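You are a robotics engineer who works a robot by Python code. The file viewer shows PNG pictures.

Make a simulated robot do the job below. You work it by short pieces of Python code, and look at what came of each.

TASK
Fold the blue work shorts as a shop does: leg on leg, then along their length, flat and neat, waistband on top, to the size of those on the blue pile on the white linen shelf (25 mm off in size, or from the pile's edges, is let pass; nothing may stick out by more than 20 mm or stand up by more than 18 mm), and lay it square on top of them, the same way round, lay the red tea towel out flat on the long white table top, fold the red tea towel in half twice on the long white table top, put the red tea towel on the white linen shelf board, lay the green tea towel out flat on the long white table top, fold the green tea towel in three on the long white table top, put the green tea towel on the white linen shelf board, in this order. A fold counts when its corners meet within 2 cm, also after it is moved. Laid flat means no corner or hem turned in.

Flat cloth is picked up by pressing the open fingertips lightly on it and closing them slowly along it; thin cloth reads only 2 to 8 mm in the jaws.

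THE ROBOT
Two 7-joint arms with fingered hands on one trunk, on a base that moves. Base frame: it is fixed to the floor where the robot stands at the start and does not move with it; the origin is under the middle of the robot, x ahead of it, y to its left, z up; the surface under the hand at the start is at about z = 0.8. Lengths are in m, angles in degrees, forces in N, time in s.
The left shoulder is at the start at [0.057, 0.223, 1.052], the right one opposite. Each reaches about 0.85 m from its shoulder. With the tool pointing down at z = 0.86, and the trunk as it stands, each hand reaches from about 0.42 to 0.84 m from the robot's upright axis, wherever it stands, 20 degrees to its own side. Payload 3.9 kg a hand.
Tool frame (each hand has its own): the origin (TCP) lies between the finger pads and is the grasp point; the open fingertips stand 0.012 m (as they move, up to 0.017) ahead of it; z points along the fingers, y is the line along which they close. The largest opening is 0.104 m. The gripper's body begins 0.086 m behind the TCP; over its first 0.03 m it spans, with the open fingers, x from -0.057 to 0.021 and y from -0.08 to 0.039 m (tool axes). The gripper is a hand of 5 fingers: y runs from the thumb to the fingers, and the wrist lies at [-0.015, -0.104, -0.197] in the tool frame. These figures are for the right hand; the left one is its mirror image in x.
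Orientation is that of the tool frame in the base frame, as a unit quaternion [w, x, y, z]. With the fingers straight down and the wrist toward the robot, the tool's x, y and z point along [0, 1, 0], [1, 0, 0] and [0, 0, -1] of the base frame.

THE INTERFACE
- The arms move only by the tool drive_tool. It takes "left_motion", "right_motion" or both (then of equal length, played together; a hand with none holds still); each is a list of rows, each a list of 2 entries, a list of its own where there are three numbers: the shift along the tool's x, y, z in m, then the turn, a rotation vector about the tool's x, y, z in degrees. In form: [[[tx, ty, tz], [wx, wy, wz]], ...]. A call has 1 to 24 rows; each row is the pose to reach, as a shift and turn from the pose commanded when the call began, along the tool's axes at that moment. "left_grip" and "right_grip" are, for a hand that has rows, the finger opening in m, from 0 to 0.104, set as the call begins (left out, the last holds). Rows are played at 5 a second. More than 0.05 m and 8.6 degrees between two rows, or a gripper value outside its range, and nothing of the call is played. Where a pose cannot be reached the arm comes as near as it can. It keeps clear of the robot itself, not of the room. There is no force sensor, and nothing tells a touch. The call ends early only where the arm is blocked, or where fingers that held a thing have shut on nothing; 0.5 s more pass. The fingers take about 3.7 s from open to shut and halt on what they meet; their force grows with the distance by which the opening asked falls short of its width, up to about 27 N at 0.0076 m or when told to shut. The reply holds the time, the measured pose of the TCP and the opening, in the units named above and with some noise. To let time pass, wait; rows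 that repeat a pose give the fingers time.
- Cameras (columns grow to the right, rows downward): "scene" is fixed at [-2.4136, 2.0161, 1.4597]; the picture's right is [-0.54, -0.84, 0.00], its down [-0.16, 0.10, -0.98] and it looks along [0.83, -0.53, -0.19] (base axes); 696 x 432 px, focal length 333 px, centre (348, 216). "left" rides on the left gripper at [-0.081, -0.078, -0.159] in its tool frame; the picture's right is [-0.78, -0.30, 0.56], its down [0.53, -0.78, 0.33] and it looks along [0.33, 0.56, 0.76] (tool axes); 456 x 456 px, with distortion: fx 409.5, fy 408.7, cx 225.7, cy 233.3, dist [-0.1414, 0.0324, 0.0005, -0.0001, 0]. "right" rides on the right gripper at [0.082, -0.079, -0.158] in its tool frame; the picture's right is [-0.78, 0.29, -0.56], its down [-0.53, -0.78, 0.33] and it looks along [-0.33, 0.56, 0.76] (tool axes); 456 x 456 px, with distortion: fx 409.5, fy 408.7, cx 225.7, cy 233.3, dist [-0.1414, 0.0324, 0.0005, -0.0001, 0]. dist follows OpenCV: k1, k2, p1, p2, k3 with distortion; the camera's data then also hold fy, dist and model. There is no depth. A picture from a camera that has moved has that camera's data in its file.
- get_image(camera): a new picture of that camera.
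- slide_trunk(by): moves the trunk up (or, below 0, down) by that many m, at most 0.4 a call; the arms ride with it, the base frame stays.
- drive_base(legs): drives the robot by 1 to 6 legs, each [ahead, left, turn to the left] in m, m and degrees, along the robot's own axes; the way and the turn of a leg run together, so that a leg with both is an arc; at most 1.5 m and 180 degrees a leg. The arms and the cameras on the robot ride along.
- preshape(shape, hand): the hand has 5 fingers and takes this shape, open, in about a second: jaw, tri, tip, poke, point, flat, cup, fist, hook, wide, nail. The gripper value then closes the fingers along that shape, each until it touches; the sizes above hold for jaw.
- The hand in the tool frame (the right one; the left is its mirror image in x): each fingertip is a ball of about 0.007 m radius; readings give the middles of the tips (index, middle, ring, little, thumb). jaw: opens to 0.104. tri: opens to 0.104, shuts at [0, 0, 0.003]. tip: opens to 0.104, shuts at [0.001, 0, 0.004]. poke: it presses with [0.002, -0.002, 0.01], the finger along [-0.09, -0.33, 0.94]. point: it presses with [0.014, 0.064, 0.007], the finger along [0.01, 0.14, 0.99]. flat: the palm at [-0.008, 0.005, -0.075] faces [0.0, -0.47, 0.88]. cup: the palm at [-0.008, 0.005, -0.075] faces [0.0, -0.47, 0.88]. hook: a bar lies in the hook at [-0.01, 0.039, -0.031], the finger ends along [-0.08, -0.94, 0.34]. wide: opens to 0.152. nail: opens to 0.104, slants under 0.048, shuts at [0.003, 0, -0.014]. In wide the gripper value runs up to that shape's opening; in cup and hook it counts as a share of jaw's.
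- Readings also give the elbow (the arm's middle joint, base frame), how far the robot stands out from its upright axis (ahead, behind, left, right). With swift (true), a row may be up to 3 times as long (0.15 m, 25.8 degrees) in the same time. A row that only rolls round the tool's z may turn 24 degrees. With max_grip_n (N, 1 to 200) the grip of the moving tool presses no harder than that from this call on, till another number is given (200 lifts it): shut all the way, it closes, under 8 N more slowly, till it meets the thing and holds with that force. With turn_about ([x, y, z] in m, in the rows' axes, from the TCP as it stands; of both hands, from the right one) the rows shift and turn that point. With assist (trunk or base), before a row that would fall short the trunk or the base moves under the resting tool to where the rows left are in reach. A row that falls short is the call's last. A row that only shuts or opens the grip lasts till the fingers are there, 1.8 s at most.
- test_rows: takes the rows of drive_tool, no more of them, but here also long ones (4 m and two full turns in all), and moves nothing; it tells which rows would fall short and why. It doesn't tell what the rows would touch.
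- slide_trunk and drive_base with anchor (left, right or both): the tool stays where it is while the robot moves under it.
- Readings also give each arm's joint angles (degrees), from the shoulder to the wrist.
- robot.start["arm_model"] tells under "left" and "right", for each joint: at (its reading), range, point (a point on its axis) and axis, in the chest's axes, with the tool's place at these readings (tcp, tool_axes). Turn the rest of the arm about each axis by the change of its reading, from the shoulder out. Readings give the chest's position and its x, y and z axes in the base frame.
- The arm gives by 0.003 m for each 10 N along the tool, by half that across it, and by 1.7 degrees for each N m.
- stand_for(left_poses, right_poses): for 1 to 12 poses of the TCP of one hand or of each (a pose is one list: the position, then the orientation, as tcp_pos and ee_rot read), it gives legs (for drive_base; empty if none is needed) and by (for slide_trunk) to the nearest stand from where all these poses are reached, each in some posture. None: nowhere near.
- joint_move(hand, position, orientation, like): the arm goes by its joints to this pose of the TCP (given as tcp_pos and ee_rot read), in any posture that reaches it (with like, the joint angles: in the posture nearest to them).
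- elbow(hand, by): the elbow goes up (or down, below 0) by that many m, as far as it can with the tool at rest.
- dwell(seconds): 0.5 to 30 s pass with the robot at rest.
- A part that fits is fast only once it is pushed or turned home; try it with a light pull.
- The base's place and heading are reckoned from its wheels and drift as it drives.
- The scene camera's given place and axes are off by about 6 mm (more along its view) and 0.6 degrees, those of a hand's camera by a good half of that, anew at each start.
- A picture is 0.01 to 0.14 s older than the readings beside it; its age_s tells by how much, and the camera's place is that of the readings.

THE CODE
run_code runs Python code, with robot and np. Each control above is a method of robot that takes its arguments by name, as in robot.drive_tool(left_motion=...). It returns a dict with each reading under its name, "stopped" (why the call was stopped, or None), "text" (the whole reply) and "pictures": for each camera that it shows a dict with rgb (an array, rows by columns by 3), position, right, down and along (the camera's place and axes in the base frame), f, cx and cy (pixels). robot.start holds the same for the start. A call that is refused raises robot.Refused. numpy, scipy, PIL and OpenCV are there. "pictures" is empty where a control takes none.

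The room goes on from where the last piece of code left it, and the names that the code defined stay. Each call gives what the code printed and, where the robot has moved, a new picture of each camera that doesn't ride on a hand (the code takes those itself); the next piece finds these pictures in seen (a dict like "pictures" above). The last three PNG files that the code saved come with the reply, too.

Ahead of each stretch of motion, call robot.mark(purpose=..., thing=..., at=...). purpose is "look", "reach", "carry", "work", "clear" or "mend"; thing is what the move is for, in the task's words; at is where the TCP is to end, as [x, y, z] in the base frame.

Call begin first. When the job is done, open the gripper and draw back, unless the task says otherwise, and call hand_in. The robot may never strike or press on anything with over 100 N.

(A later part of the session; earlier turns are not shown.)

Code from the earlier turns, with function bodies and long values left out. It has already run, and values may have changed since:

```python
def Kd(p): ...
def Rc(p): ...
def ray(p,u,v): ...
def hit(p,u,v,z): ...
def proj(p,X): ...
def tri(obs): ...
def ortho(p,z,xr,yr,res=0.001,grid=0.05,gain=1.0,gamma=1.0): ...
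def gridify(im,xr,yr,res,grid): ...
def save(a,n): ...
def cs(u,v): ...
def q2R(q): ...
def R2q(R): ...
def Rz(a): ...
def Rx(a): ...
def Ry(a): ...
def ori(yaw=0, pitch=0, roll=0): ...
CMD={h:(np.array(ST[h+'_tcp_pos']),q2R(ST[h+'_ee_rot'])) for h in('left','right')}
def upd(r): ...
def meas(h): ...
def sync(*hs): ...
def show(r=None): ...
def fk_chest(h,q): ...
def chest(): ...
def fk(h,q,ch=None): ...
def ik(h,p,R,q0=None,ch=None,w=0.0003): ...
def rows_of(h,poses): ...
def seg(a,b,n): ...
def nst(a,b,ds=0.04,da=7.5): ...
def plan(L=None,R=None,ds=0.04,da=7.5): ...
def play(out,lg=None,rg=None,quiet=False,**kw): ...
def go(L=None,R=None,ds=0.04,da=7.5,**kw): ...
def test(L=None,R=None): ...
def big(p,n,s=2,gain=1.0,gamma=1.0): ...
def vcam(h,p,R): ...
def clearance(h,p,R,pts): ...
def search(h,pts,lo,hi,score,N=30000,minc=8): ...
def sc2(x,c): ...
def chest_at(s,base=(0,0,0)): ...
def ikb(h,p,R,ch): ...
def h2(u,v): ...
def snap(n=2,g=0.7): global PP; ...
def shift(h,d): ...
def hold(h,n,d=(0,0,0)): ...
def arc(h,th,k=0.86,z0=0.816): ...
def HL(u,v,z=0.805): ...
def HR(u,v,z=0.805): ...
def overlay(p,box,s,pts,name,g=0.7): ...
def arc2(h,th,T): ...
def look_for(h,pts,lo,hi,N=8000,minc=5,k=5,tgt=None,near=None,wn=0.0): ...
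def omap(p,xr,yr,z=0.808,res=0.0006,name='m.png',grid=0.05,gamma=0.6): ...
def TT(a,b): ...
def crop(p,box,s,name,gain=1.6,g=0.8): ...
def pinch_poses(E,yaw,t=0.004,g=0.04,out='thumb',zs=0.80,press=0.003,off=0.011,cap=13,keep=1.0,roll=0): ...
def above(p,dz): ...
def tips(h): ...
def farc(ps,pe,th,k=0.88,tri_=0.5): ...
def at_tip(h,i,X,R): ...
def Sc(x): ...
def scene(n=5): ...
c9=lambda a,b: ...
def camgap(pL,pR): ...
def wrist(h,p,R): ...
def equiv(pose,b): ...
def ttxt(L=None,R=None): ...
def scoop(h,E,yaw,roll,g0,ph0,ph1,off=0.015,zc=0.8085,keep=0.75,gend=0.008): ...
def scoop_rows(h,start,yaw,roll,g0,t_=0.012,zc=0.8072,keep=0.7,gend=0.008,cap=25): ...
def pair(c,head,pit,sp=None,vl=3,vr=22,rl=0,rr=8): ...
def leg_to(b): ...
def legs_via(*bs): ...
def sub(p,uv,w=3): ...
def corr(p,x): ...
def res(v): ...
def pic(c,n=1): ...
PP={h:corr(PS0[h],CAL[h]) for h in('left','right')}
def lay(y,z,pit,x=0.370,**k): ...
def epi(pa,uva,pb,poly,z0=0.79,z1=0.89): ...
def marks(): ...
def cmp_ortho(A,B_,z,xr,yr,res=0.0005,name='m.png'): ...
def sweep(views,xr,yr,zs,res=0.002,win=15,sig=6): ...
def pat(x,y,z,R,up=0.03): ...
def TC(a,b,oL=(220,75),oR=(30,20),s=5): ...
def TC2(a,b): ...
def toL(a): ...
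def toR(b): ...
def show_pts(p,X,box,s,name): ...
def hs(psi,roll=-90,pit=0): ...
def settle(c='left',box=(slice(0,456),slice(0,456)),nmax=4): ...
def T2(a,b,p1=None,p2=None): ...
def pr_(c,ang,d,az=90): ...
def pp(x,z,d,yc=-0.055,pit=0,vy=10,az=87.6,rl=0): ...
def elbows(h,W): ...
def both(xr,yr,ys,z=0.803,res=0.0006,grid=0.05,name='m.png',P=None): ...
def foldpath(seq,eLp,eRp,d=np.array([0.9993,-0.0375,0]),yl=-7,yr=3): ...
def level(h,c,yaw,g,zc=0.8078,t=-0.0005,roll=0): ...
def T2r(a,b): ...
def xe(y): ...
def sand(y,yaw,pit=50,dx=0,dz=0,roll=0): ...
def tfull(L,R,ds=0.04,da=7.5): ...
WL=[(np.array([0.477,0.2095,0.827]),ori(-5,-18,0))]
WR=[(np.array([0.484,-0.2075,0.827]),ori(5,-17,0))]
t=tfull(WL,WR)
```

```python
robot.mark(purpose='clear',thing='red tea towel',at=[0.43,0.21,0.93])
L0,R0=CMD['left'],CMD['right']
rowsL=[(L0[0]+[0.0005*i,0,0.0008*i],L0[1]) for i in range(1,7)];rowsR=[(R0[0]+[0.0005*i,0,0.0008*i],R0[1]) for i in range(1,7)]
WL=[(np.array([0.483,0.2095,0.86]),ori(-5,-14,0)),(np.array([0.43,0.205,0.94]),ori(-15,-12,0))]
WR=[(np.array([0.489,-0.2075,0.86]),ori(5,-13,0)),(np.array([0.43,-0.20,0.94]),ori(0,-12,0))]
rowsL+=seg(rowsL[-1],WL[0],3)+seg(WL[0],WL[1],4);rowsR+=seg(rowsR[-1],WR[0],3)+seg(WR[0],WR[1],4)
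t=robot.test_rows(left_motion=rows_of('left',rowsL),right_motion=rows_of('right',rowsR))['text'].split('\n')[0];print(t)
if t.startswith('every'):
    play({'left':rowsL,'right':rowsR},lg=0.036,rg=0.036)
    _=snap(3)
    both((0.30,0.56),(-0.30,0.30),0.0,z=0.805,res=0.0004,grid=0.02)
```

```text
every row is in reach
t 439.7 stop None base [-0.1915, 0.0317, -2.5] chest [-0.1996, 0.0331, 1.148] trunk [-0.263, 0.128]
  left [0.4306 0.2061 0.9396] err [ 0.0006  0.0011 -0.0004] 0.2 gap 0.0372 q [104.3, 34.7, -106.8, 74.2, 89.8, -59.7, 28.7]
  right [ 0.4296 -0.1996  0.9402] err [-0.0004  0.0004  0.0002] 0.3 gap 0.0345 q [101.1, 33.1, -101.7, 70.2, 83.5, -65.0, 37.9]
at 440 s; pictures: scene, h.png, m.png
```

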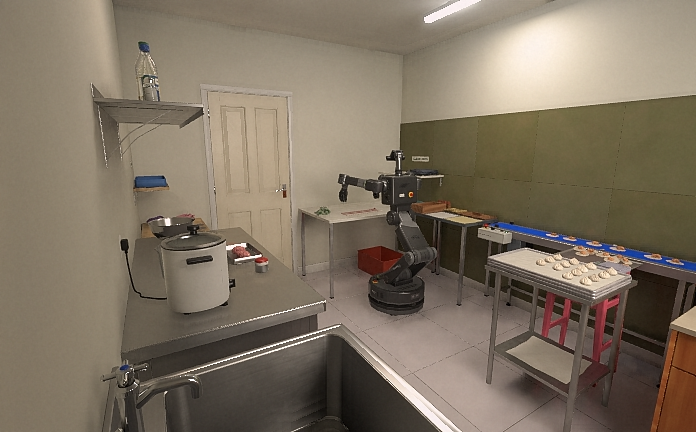

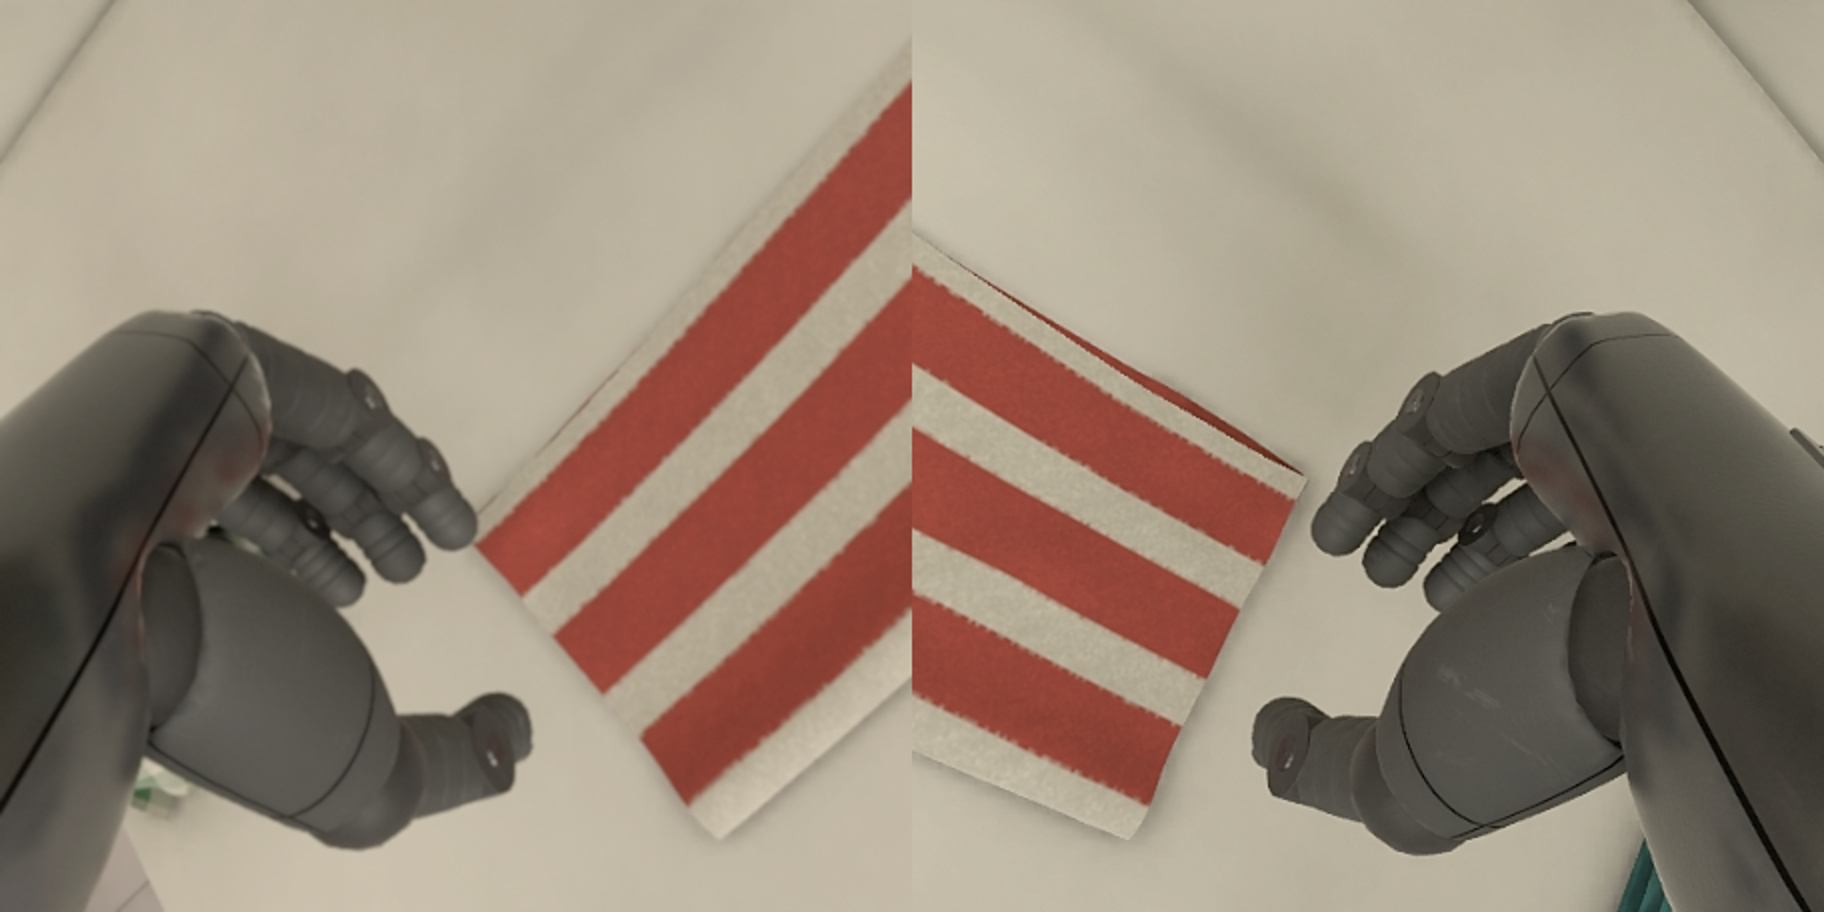

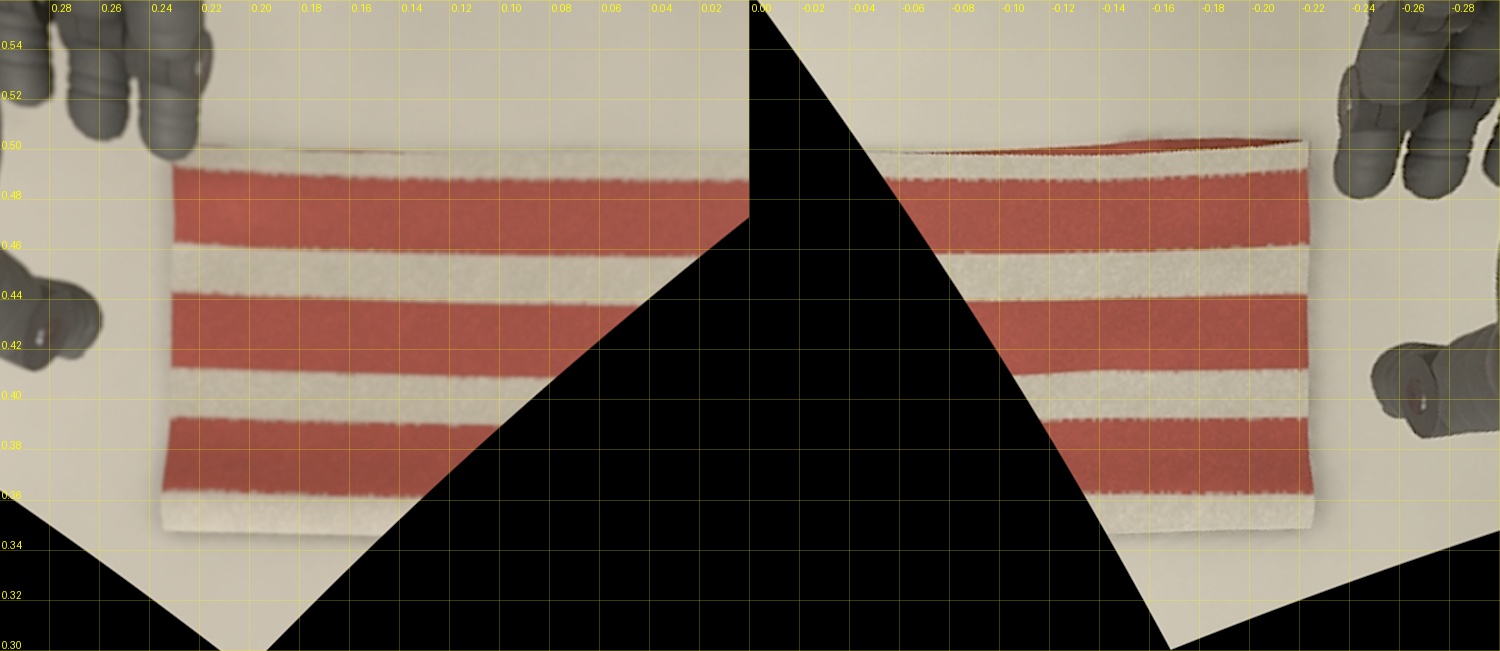

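```python
c0=np.array([0.424,0.004]);c1=np.array([0.4285,0.004]);TH=87.1
def strip_pose(h,th,v,u,h0,g,zc,roll=0):
    f=th/TH
    # keep the leading corner from going over the edge by more than the final overhang
    lead=0.078*np.cos(np.radians(th))+0.228*np.sin(np.radians(th))
    cx=max(c0[0]+(c1[0]-c0[0])*f, 0.2+lead-0.004*(f<0.98))
    c=np.array([cx,c0[1]+(c1[1]-c0[1])*f])
    p=c+(Rz(th)@np.array([v,u,0]))[:2]
    return level(h,p,h0+th,g,zc=zc,roll=roll)
def rotpath(hl,hr,ul,ur,zc=0.8088):
    ths=np.linspace(0,TH,15)
    return [strip_pose('left',t,-0.012,ul,hl,0.05,zc) for t in ths],[strip_pose('right',t,0.008,ur,hr,0.07,zc) for t in ths]
for hl,hr,ur in [(-85,-60,-0.09),(-80,-70,-0.09),(-85,-60,-0.075),(-75,-50,-0.075)]:
    PL,PR=rotpath(hl,hr,0.15,ur)
    WL=[above(PL[0],0.04),PL[0]]+PL[2::2];WR=[above(PR[0],0.04),PR[0]]+PR[2::2]
    print(hl,hr,ur,ttxt(WL,WR)[:600])
    q=None
    for w in PR[::4]+[PR[-1]]:
        q,e,ea=ik('right',*w,q0=q);print('   R',w[0].round(3),q,e,ea)
    q=None
    for w in PL[::4]+[PL[-1]]:
        q,e,ea=ik('left',*w,q0=q);print('   L',w[0].round(3),q,e,ea)
```

```text
-85 -60 -0.09 right hand would fall short: row 9 (row 9: the arm is stretched; short by 0.005 m and 3.0 degrees; the last pose is in reach with the trunk moved by -0.1 m; with assist the robot looks for a place from which the rows are in reach)
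   R [ 0.432 -0.086  0.812] [  88.    2. -112.   52.   64.  -84.  115.] 0.0 0.0
   R [ 0.47  -0.074  0.812] [  89.    4. -113.   51.   61.  -67.   94.] 0.0 0.0
   R [ 0.5   -0.048  0.812] [  87.    4. -110.   45.   64.  -50.   67.] 0.0 0.0
   R [ 0.525 -0.012  0.812] [ 81.  -5. -95.  20.  81. -40.  14.] 0.0 0.0
   R [0.522 0.007 0.812] [ 80. -11. -87.   7.  93. -41. -16.] 0.0019 0.5
   L [0.412 0.154 0.812] [ 81.  27. -93.  51. 124. -60. -73.] 0.0 0.0
   L [0.351 0.135 0.812] [  85.   41. -101.   87.   94.  -36.  -16.] 0.0 0.0
   L [0.304 0.092 0.812] [ 80.  39. -98. 106.  47. -49.  50.] 0.0 0.0
   L [0.289 0.032 0.812] [ 73.  25. -91. 106.  32. -77.  80.] 0.0 0.0
   L [ 0.281 -0.     0.812] [ 71.  16. -90. 102.  30. -89.  91.] 0.0 0.0
-80 -70 -0.09 every row is in reach
   R [ 0.432 -0.086  0.812] [  88.   -3. -113.   42.   68.  -87.  119.] 0.0 0.0
   R [ 0.47  -0.074  0.812] [  88.   -1. -114.   44.   65.  -72.  100.] 0.0 0.0
   R [ 0.5   -0.048  0.812] [  88.   -0. -113.   40.   65.  -55.   76.] 0.0 0.0
   R [ 0.525 -0.012  0.812] [  83.   -6. -103.   22.   77.  -42.   32.] 0.0 0.0
   R [0.522 0.007 0.812] [ 81.  -9. -96.  16.  85. -40.   9.] 0.0 0.0
   L [0.412 0.154 0.812] [ 82.  29. -96.  55. 124. -55. -67.] 0.0 0.0
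   L [0.351 0.135 0.812] [  88.   41. -107.   90.   89.  -32.   -5.] 0.0 0.0
   L [0.304 0.092 0.812] [  85.   38. -105.  107.   43.  -49.   61.] 0.0 0.0
   L [0.289 0.032 0.812] [  81.   23. -101.  106.   36.  -76.   91.] 0.0 0.0
   L [ 0.281 -0.     0.812] [ 79.  14. -99. 100.  37. -88. 102.] 0.0 0.0
-85 -60 -0.075 every row is in reach
   R [ 0.432 -0.071  0.812] [  88.   -1. -112.   49.   65.  -84.  115.] 0.0 0.0
   R [ 0.464 -0.061  0.812] [  89.    3. -113.   52.   61.  -68.   96.] 0.0 0.0
   R [ 0.489 -0.038  0.812] [  88.    4. -112.   49.   63.  -51.   71.] 0.0 0.0
   R [ 0.511 -0.008  0.812] [  83.    0. -101.   34.   78.  -40.   26.] 0.0 0.0
   R [0.507 0.008 0.812] [ 81.  -1. -94.  28.  86. -40.   2.] 0.0 0.0
   L [0.412 0.154 0.812] [ 81.  27. -93.  51. 124. -60. -73.] 0.0 0.0
   L [0.351 0.135 0.812] [  85.   41. -101.   87.   94.  -36.  -16.] 0.0 0.0
   L [0.304 0.092 0.812] [ 80.  39. -98. 106.  47. -49.  50.] 0.0 0.0
   L [0.289 0.032 0.812] [ 73.  25. -91. 106.  32. -77.  80.] 0.0 0.0
   L [ 0.281 -0.     0.812] [ 71.  16. -90. 102.  30. -89.  91.] 0.0 0.0
-75 -50 -0.075 every row is in reach
   R [ 0.432 -0.071  0.812] [  89.    4. -111.   57.   60.  -80.  111.] 0.0 0.0
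   R [ 0.464 -0.061  0.812] [  89.    7. -112.   57.   58.  -63.   90.] 0.0 0.0
   R [ 0.489 -0.038  0.812] [  88.    7. -109.   51.   64.  -46.   60.] 0.0 0.0
   R [ 0.511 -0.008  0.812] [ 81.   0. -93.  30.  84. -40.   5.] 0.0 0.0
   R [0.507 0.008 0.812] [ 80.  -5. -84.  17.  93. -44. -24.] 0.0 0.0
   L [0.412 0.154 0.812] [ 83.  31. -97.  59. 122. -50. -60.] 0.0 0.0
   L [0.351 0.135 0.812] [  84.   42. -101.   92.   78.  -35.    6.] 0.0 0.0
   L [0.304 0.092 0.812] [ 75.  38. -92. 108.  40. -59.  59.] 0.0 0.0
   L [0.289 0.032 0.812] [ 72.  22. -90. 105.  31. -85.  88.] 0.0 0.0
   L [ 0.281 -0.     0.812] [ 70.  12. -89.  99.  30. -96.  99.] 0.0 0.0
at 440 s; pictures: scene
```

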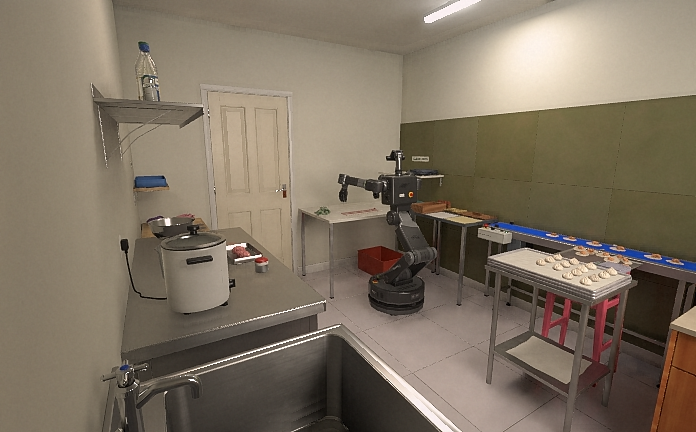

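```python
def strip_pose(h,th,v,u,h0,g,zc,roll=0):
    f=th/TH
    lead=0.078*np.cos(np.radians(th))+0.228*np.sin(np.radians(th))
    cx=max(c0[0]+(c1[0]-c0[0])*f, 0.2+lead-0.005)
    c=np.array([cx,c0[1]+(c1[1]-c0[1])*f])
    p=c+(Rz(th)@np.array([v,u,0]))[:2]
    return level(h,p,h0+th,g,zc=zc,t=-0.001,roll=roll)
c1=np.array([0.4295,-0.005])
ths=np.linspace(0,TH,21)
PL=[strip_pose('left',t,-0.006,0.15,-84,0.05,0.8086) for t in ths];PR=[strip_pose('right',t,0.012,-0.085,-62,0.07,0.8086) for t in ths]
WL=[above(PL[0],0.03),above(PL[0],0.006),PL[0]];WR=[above(PR[0],0.03),above(PR[0],0.006),PR[0]]
t=ttxt(WL+PL[2::2],WR+PR[2::2]);print(t[:300])
if t.startswith('every'):
    robot.mark(purpose='reach',thing='red tea towel',at=PL[0][0].round(3).tolist())
    go(WL,WR,ds=[0.04,0.015,0.004],da=8,lg=0.05,rg=0.07)
    print(tips('left'),tips('right'))
    _=snap(2)
```

```text
every row is in reach
t 442.9 stop None base [-0.1915, 0.0317, -2.5] chest [-0.2004, 0.0341, 1.1483] trunk [-0.263, 0.128]
  left [0.4188 0.1553 0.8129] err [0.0008 0.0013 0.0012] 0.3 gap 0.05 q [78.5, 26.2, -85.7, 48.8, 117.1, -62.9, -71.0]
  right [ 0.4356 -0.0805  0.8133] err [-0.0004  0.0005  0.0016] 0.3 gap 0.0717 q [87.5, -0.2, -110.1, 47.5, 63.9, -84.9, 114.7]
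[[0.4156 0.1229 0.8095]
 [0.4327 0.1249 0.8096]
 [0.4502 0.1253 0.8133]
 [0.4654 0.1255 0.8268]
 [0.4161 0.1882 0.8099]] [[ 0.4603 -0.1144  0.8094]
 [ 0.4455 -0.1222  0.8099]
 [ 0.4308 -0.1306  0.8139]
 [ 0.4183 -0.1393  0.8266]
 [ 0.4157 -0.0431  0.8106]]
at 443 s; pictures: scene, h.png
```

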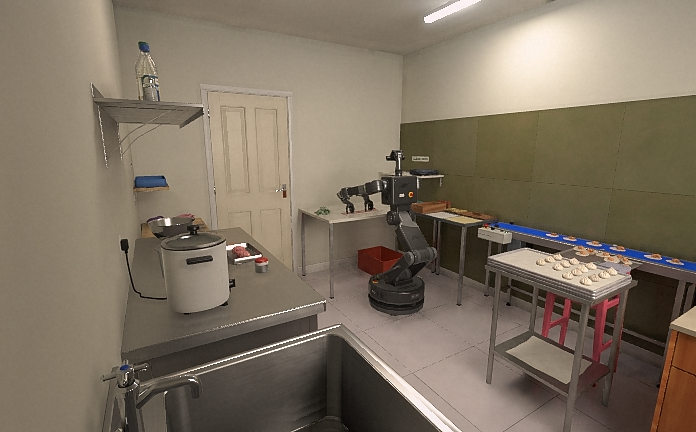

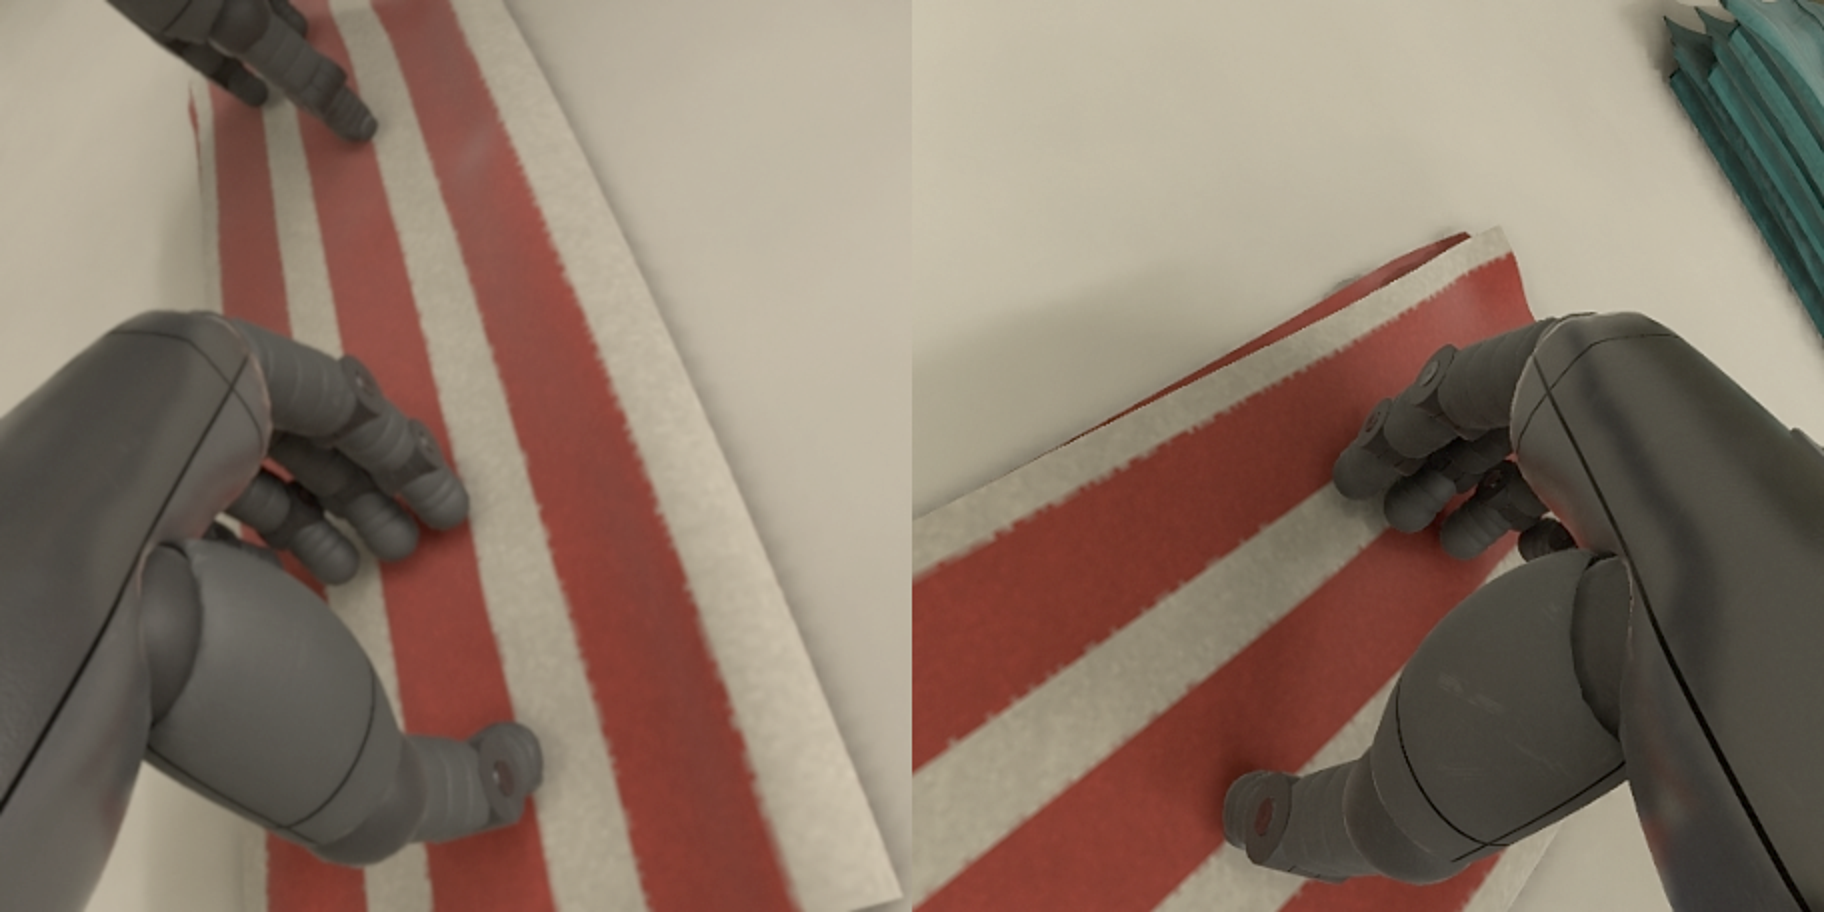

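```python
robot.mark(purpose='work',thing='red tea towel',at=PL[-1][0].round(3).tolist())
play({'left':PL[1:8],'right':PR[1:8]})
_=snap(2)
```

```text
t 445.0 stop None base [-0.1915, 0.0317, -2.5] chest [-0.2006, 0.0342, 1.1482] trunk [-0.263, 0.128]
  left [0.3464 0.1282 0.8134] err [0.0017 0.0011 0.0017] 0.6 gap 0.0495 q [86.5, 40.9, -104.4, 91.6, 82.5, -33.7, 1.9]
  right [ 0.4788 -0.0658  0.8131] err [-0.0006  0.0005  0.0014] 0.4 gap 0.0715 q [88.3, 2.7, -111.7, 48.1, 61.0, -64.8, 89.5]
at 445 s; pictures: scene, h.png
```

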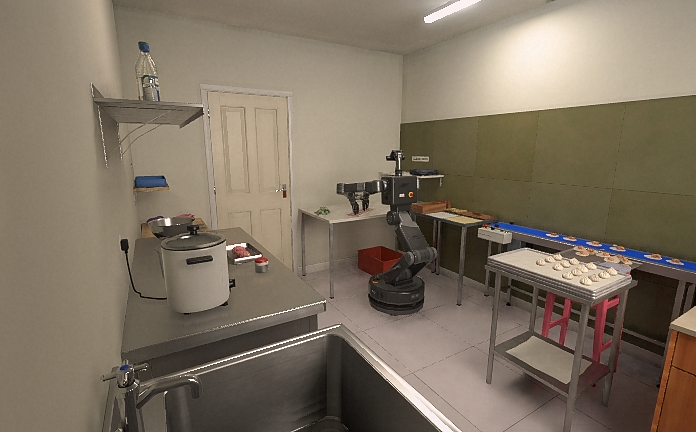

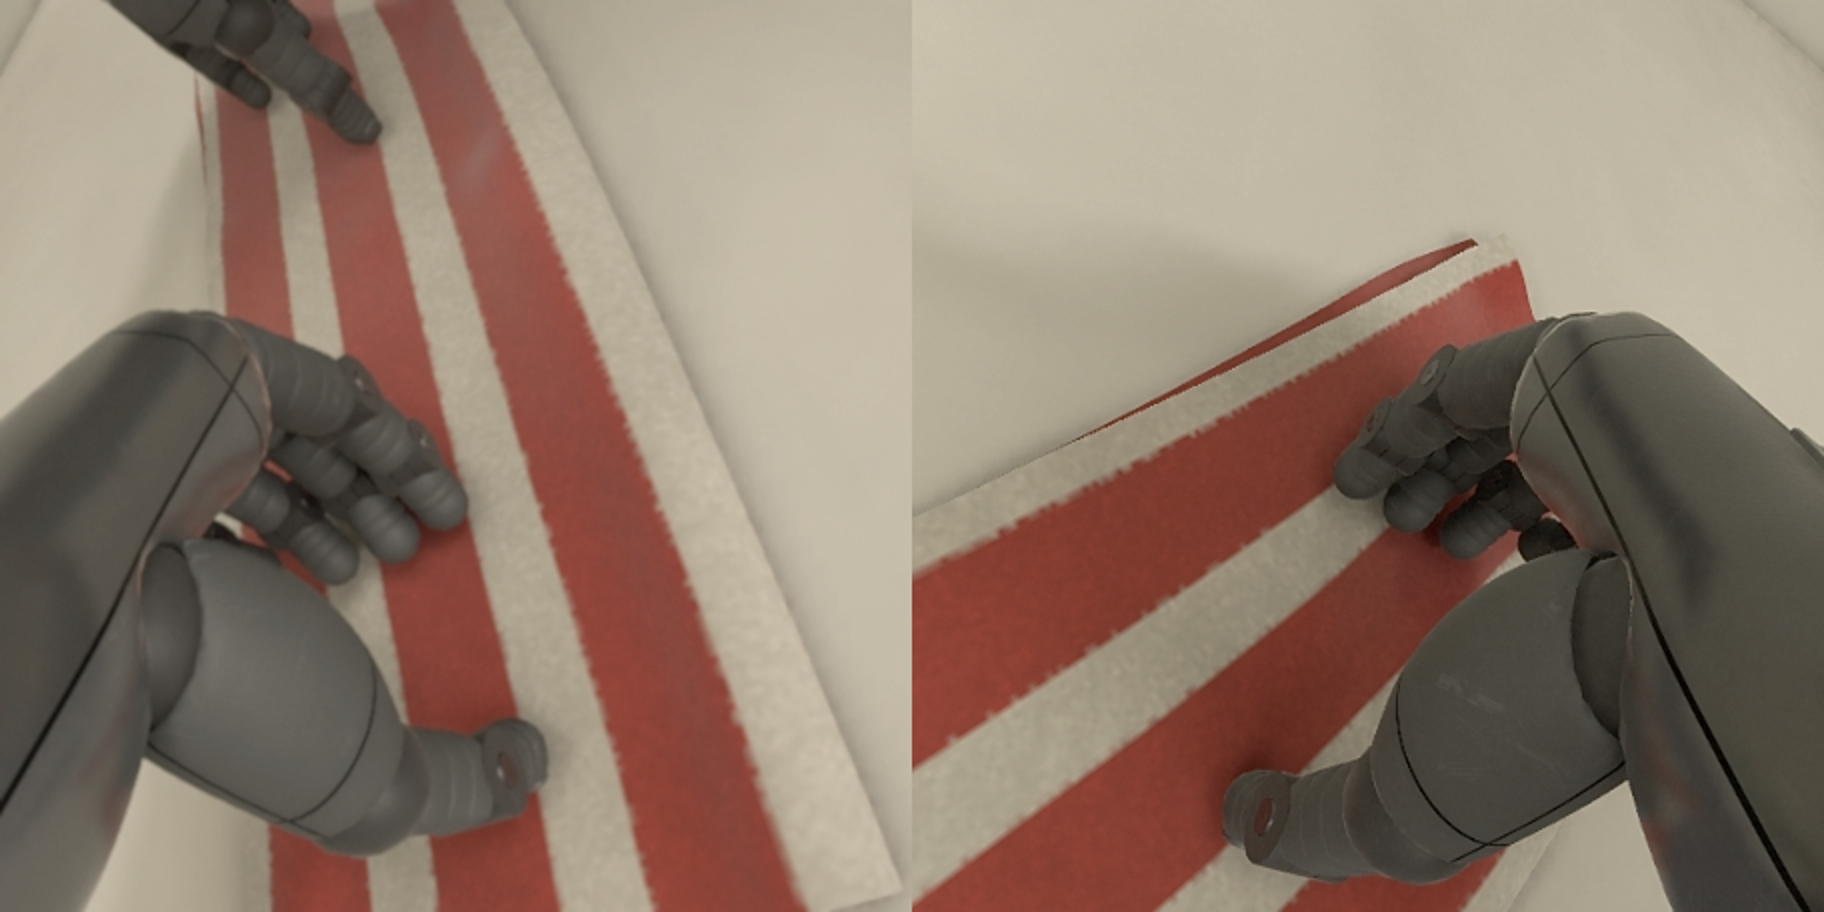

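```python
play({'left':PL[8:],'right':PR[8:]})
_=snap(3)
omap(PP['left'],(0.14,0.46),(-0.16,0.14),z=0.803,res=0.0004,grid=0.02)
```

```text
t 448.2 stop None base [-0.1915, 0.0317, -2.5] chest [-0.2007, 0.0333, 1.1482] trunk [-0.263, 0.128]
  left [ 0.2808 -0.0025  0.8132] err [0.0014 0.0009 0.0015] 0.4 gap 0.0503 q [76.2, 14.8, -95.3, 101.1, 34.1, -87.4, 96.6]
  right [0.5157 0.0027 0.8133] err [0.0007 0.     0.0016] 0.2 gap 0.056 q [80.7, -4.7, -90.4, 21.0, 85.5, -41.2, -1.6]
at 448 s; pictures: scene, h.png, m.png
```

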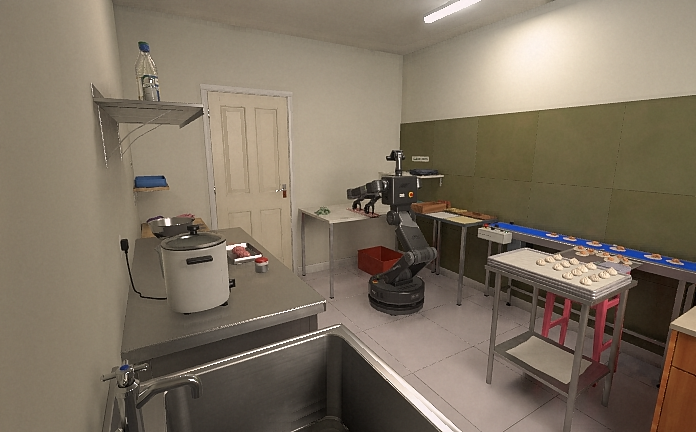

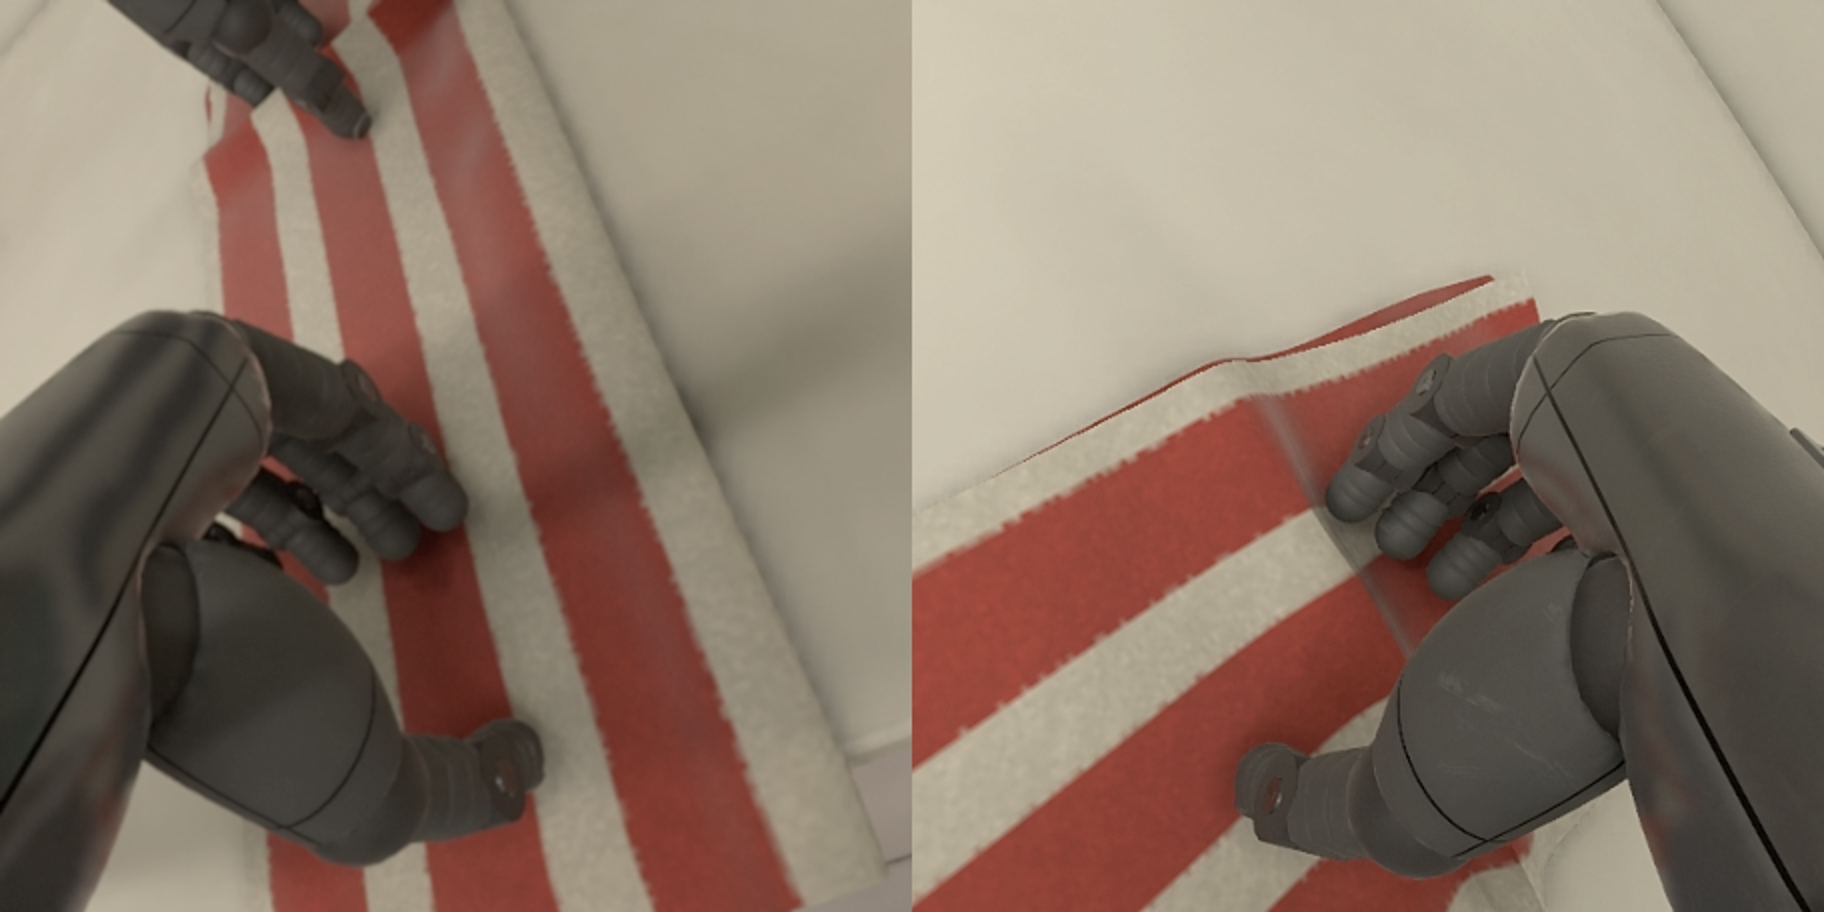

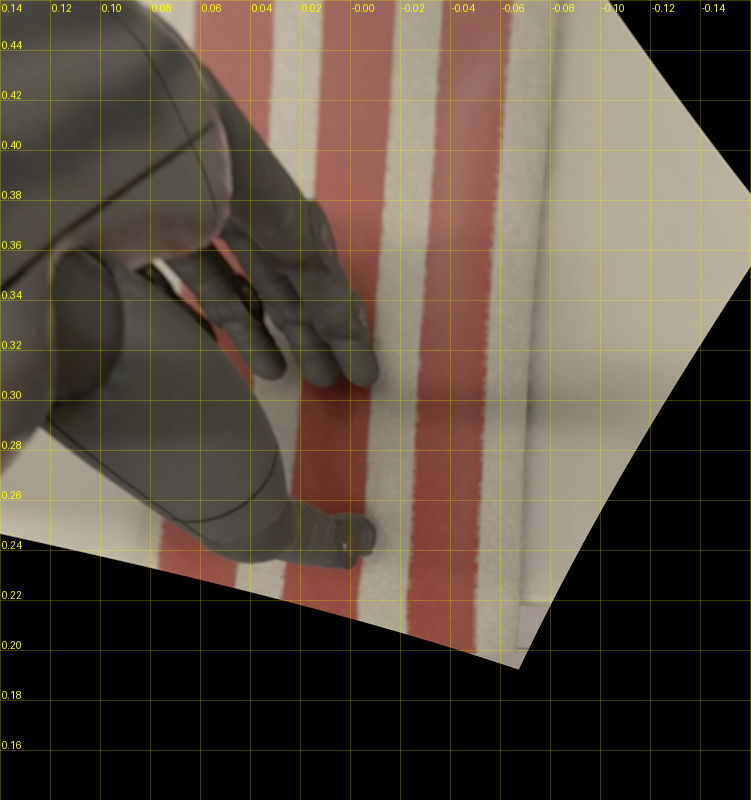

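```python
robot.mark(purpose='mend',thing='red tea towel',at=CMD['right'][0].round(3).tolist())
play({'right':[above(CMD['right'],0.0004)]*4},rg=0.075,max_grip_n=27)
_=snap(3)
print(tips('right'))
```

```text
t 450.2 stop None base [-0.1915, 0.0317, -2.5] chest [-0.2007, 0.0334, 1.1482] trunk [-0.263, 0.128]
  left [ 0.2806 -0.0028  0.8132] err [0.0012 0.0006 0.0015] 0.3 gap 0.05 q [76.2, 14.7, -95.3, 101.0, 34.2, -87.4, 96.6]
  right [0.5153 0.0025 0.8134] err [ 0.0003 -0.0002  0.0013] 0.2 gap 0.0757 q [80.8, -4.5, -90.5, 21.5, 85.3, -41.3, -1.2]
[[ 0.5541  0.0272  0.8097]
 [ 0.5607  0.0108  0.8093]
 [ 0.5677 -0.0041  0.8128]
 [ 0.5743 -0.0167  0.8261]
 [ 0.4751 -0.0168  0.8107]]
at 450 s; pictures: scene, h.png
```

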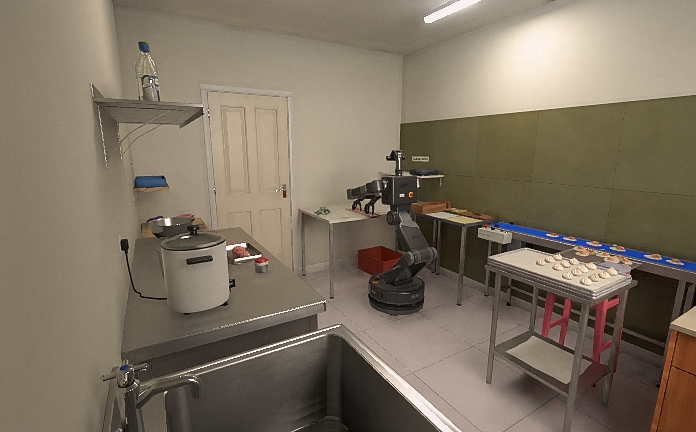

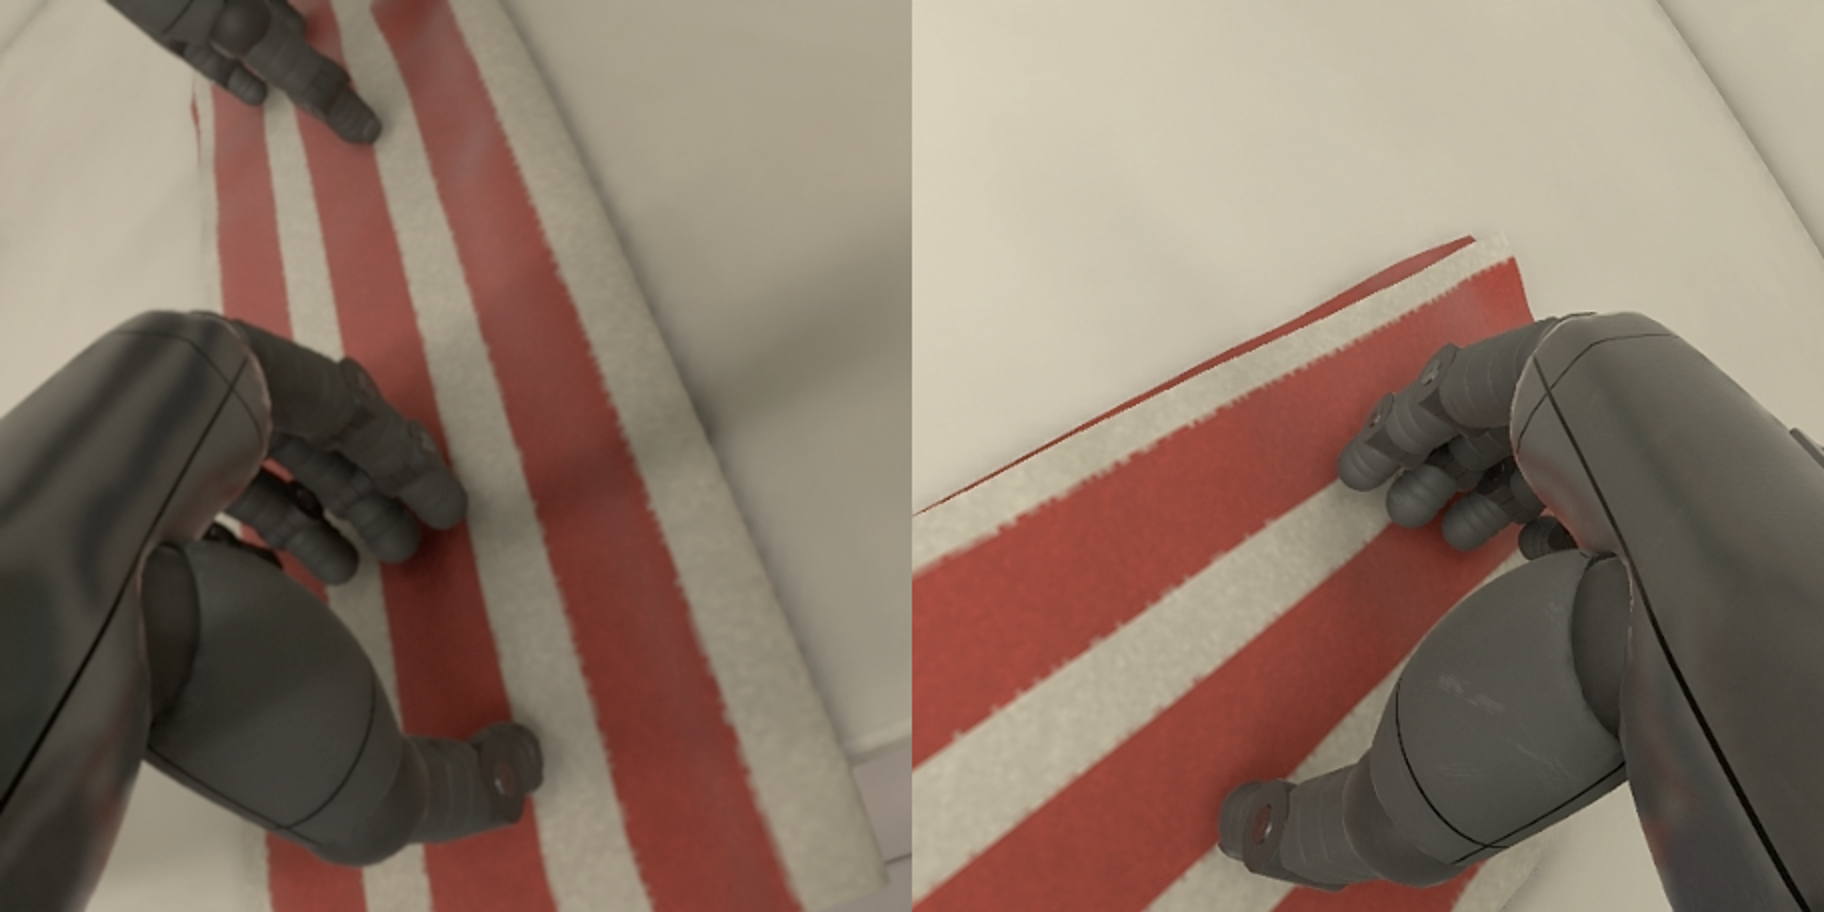

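```python
def sand2(y,yaw,pit=48,back=0,dx=0,dz=0):
    hd=np.array([np.cos(np.radians(yaw)),np.sin(np.radians(yaw)),0])
    return (np.array([xe(y)+dx,y,0.801+dz])-hd*back,ori(yaw,pit,0))
YL,YR=-24.5,19.5
L0,R0=CMD['left'],CMD['right']
WL=[above(L0,0.025),(np.array([0.25,0.07,0.885]),ori(-12,15,-8)),(np.array([0.185,0.10,0.875]),ori(YL,33,0))]
WR=[above(R0,0.025),(np.array([0.40,-0.11,0.90]),ori(22,14,8)),(np.array([0.18,-0.078,0.875]),ori(YR,33,0))]
SLp=sand2(0.069,YL,back=0.04,dx=-0.007,dz=0.002);SRp=sand2(-0.044,YR,back=0.04,dx=-0.007,dz=0.002)
SL1=sand2(0.069,YL,dx=-0.008,dz=0.008);SR1=sand2(-0.044,YR,dx=-0.008,dz=0.008)
print(ttxt(WL+[SLp,SL1],WR+[SRp,SR1])[:600])
print(tfull(WL,WR))
```

```text
every row is in reach
every row is in reach
at 450 s; pictures: scene
```

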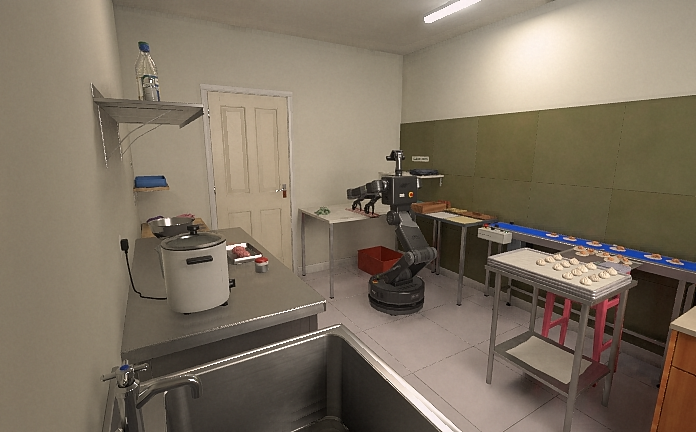

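```python
robot.mark(purpose='reach',thing='red tea towel',at=SL1[0].round(3).tolist())
go(WL[:2],WR[:2],ds=[0.015,0.04],quiet=True)
_=snap(3);PFAR=PP
omap(PP['right'],(0.36,0.72),(-0.18,0.14),z=0.804,res=0.0004,grid=0.02,name='far.png')
go(WL[2:],WR[2:],ds=0.04,lg=0.05,rg=0.05)
_=snap(3)
both((0.15,0.40),(-0.14,0.16),0.01,z=0.803,res=0.0003,grid=0.02)
```

```text
t 454.7 stop None base [-0.1915, 0.0317, -2.5] chest [-0.2023, 0.033, 1.1473] trunk [-0.263, 0.128]
  left [0.1846 0.1008 0.8747] err [-0.0004  0.0008 -0.0003] 0.2 gap 0.05 q [67.2, 51.4, -108.8, 142.8, -23.7, -73.3, 93.5]
  right [ 0.18   -0.0787  0.8755] err [ 0.     -0.0007  0.0005] 0.1 gap 0.0495 q [49.9, 55.9, -89.6, 143.2, -22.3, -67.1, 83.1]
at 455 s; pictures: scene, far.png, h.png, m.png
```

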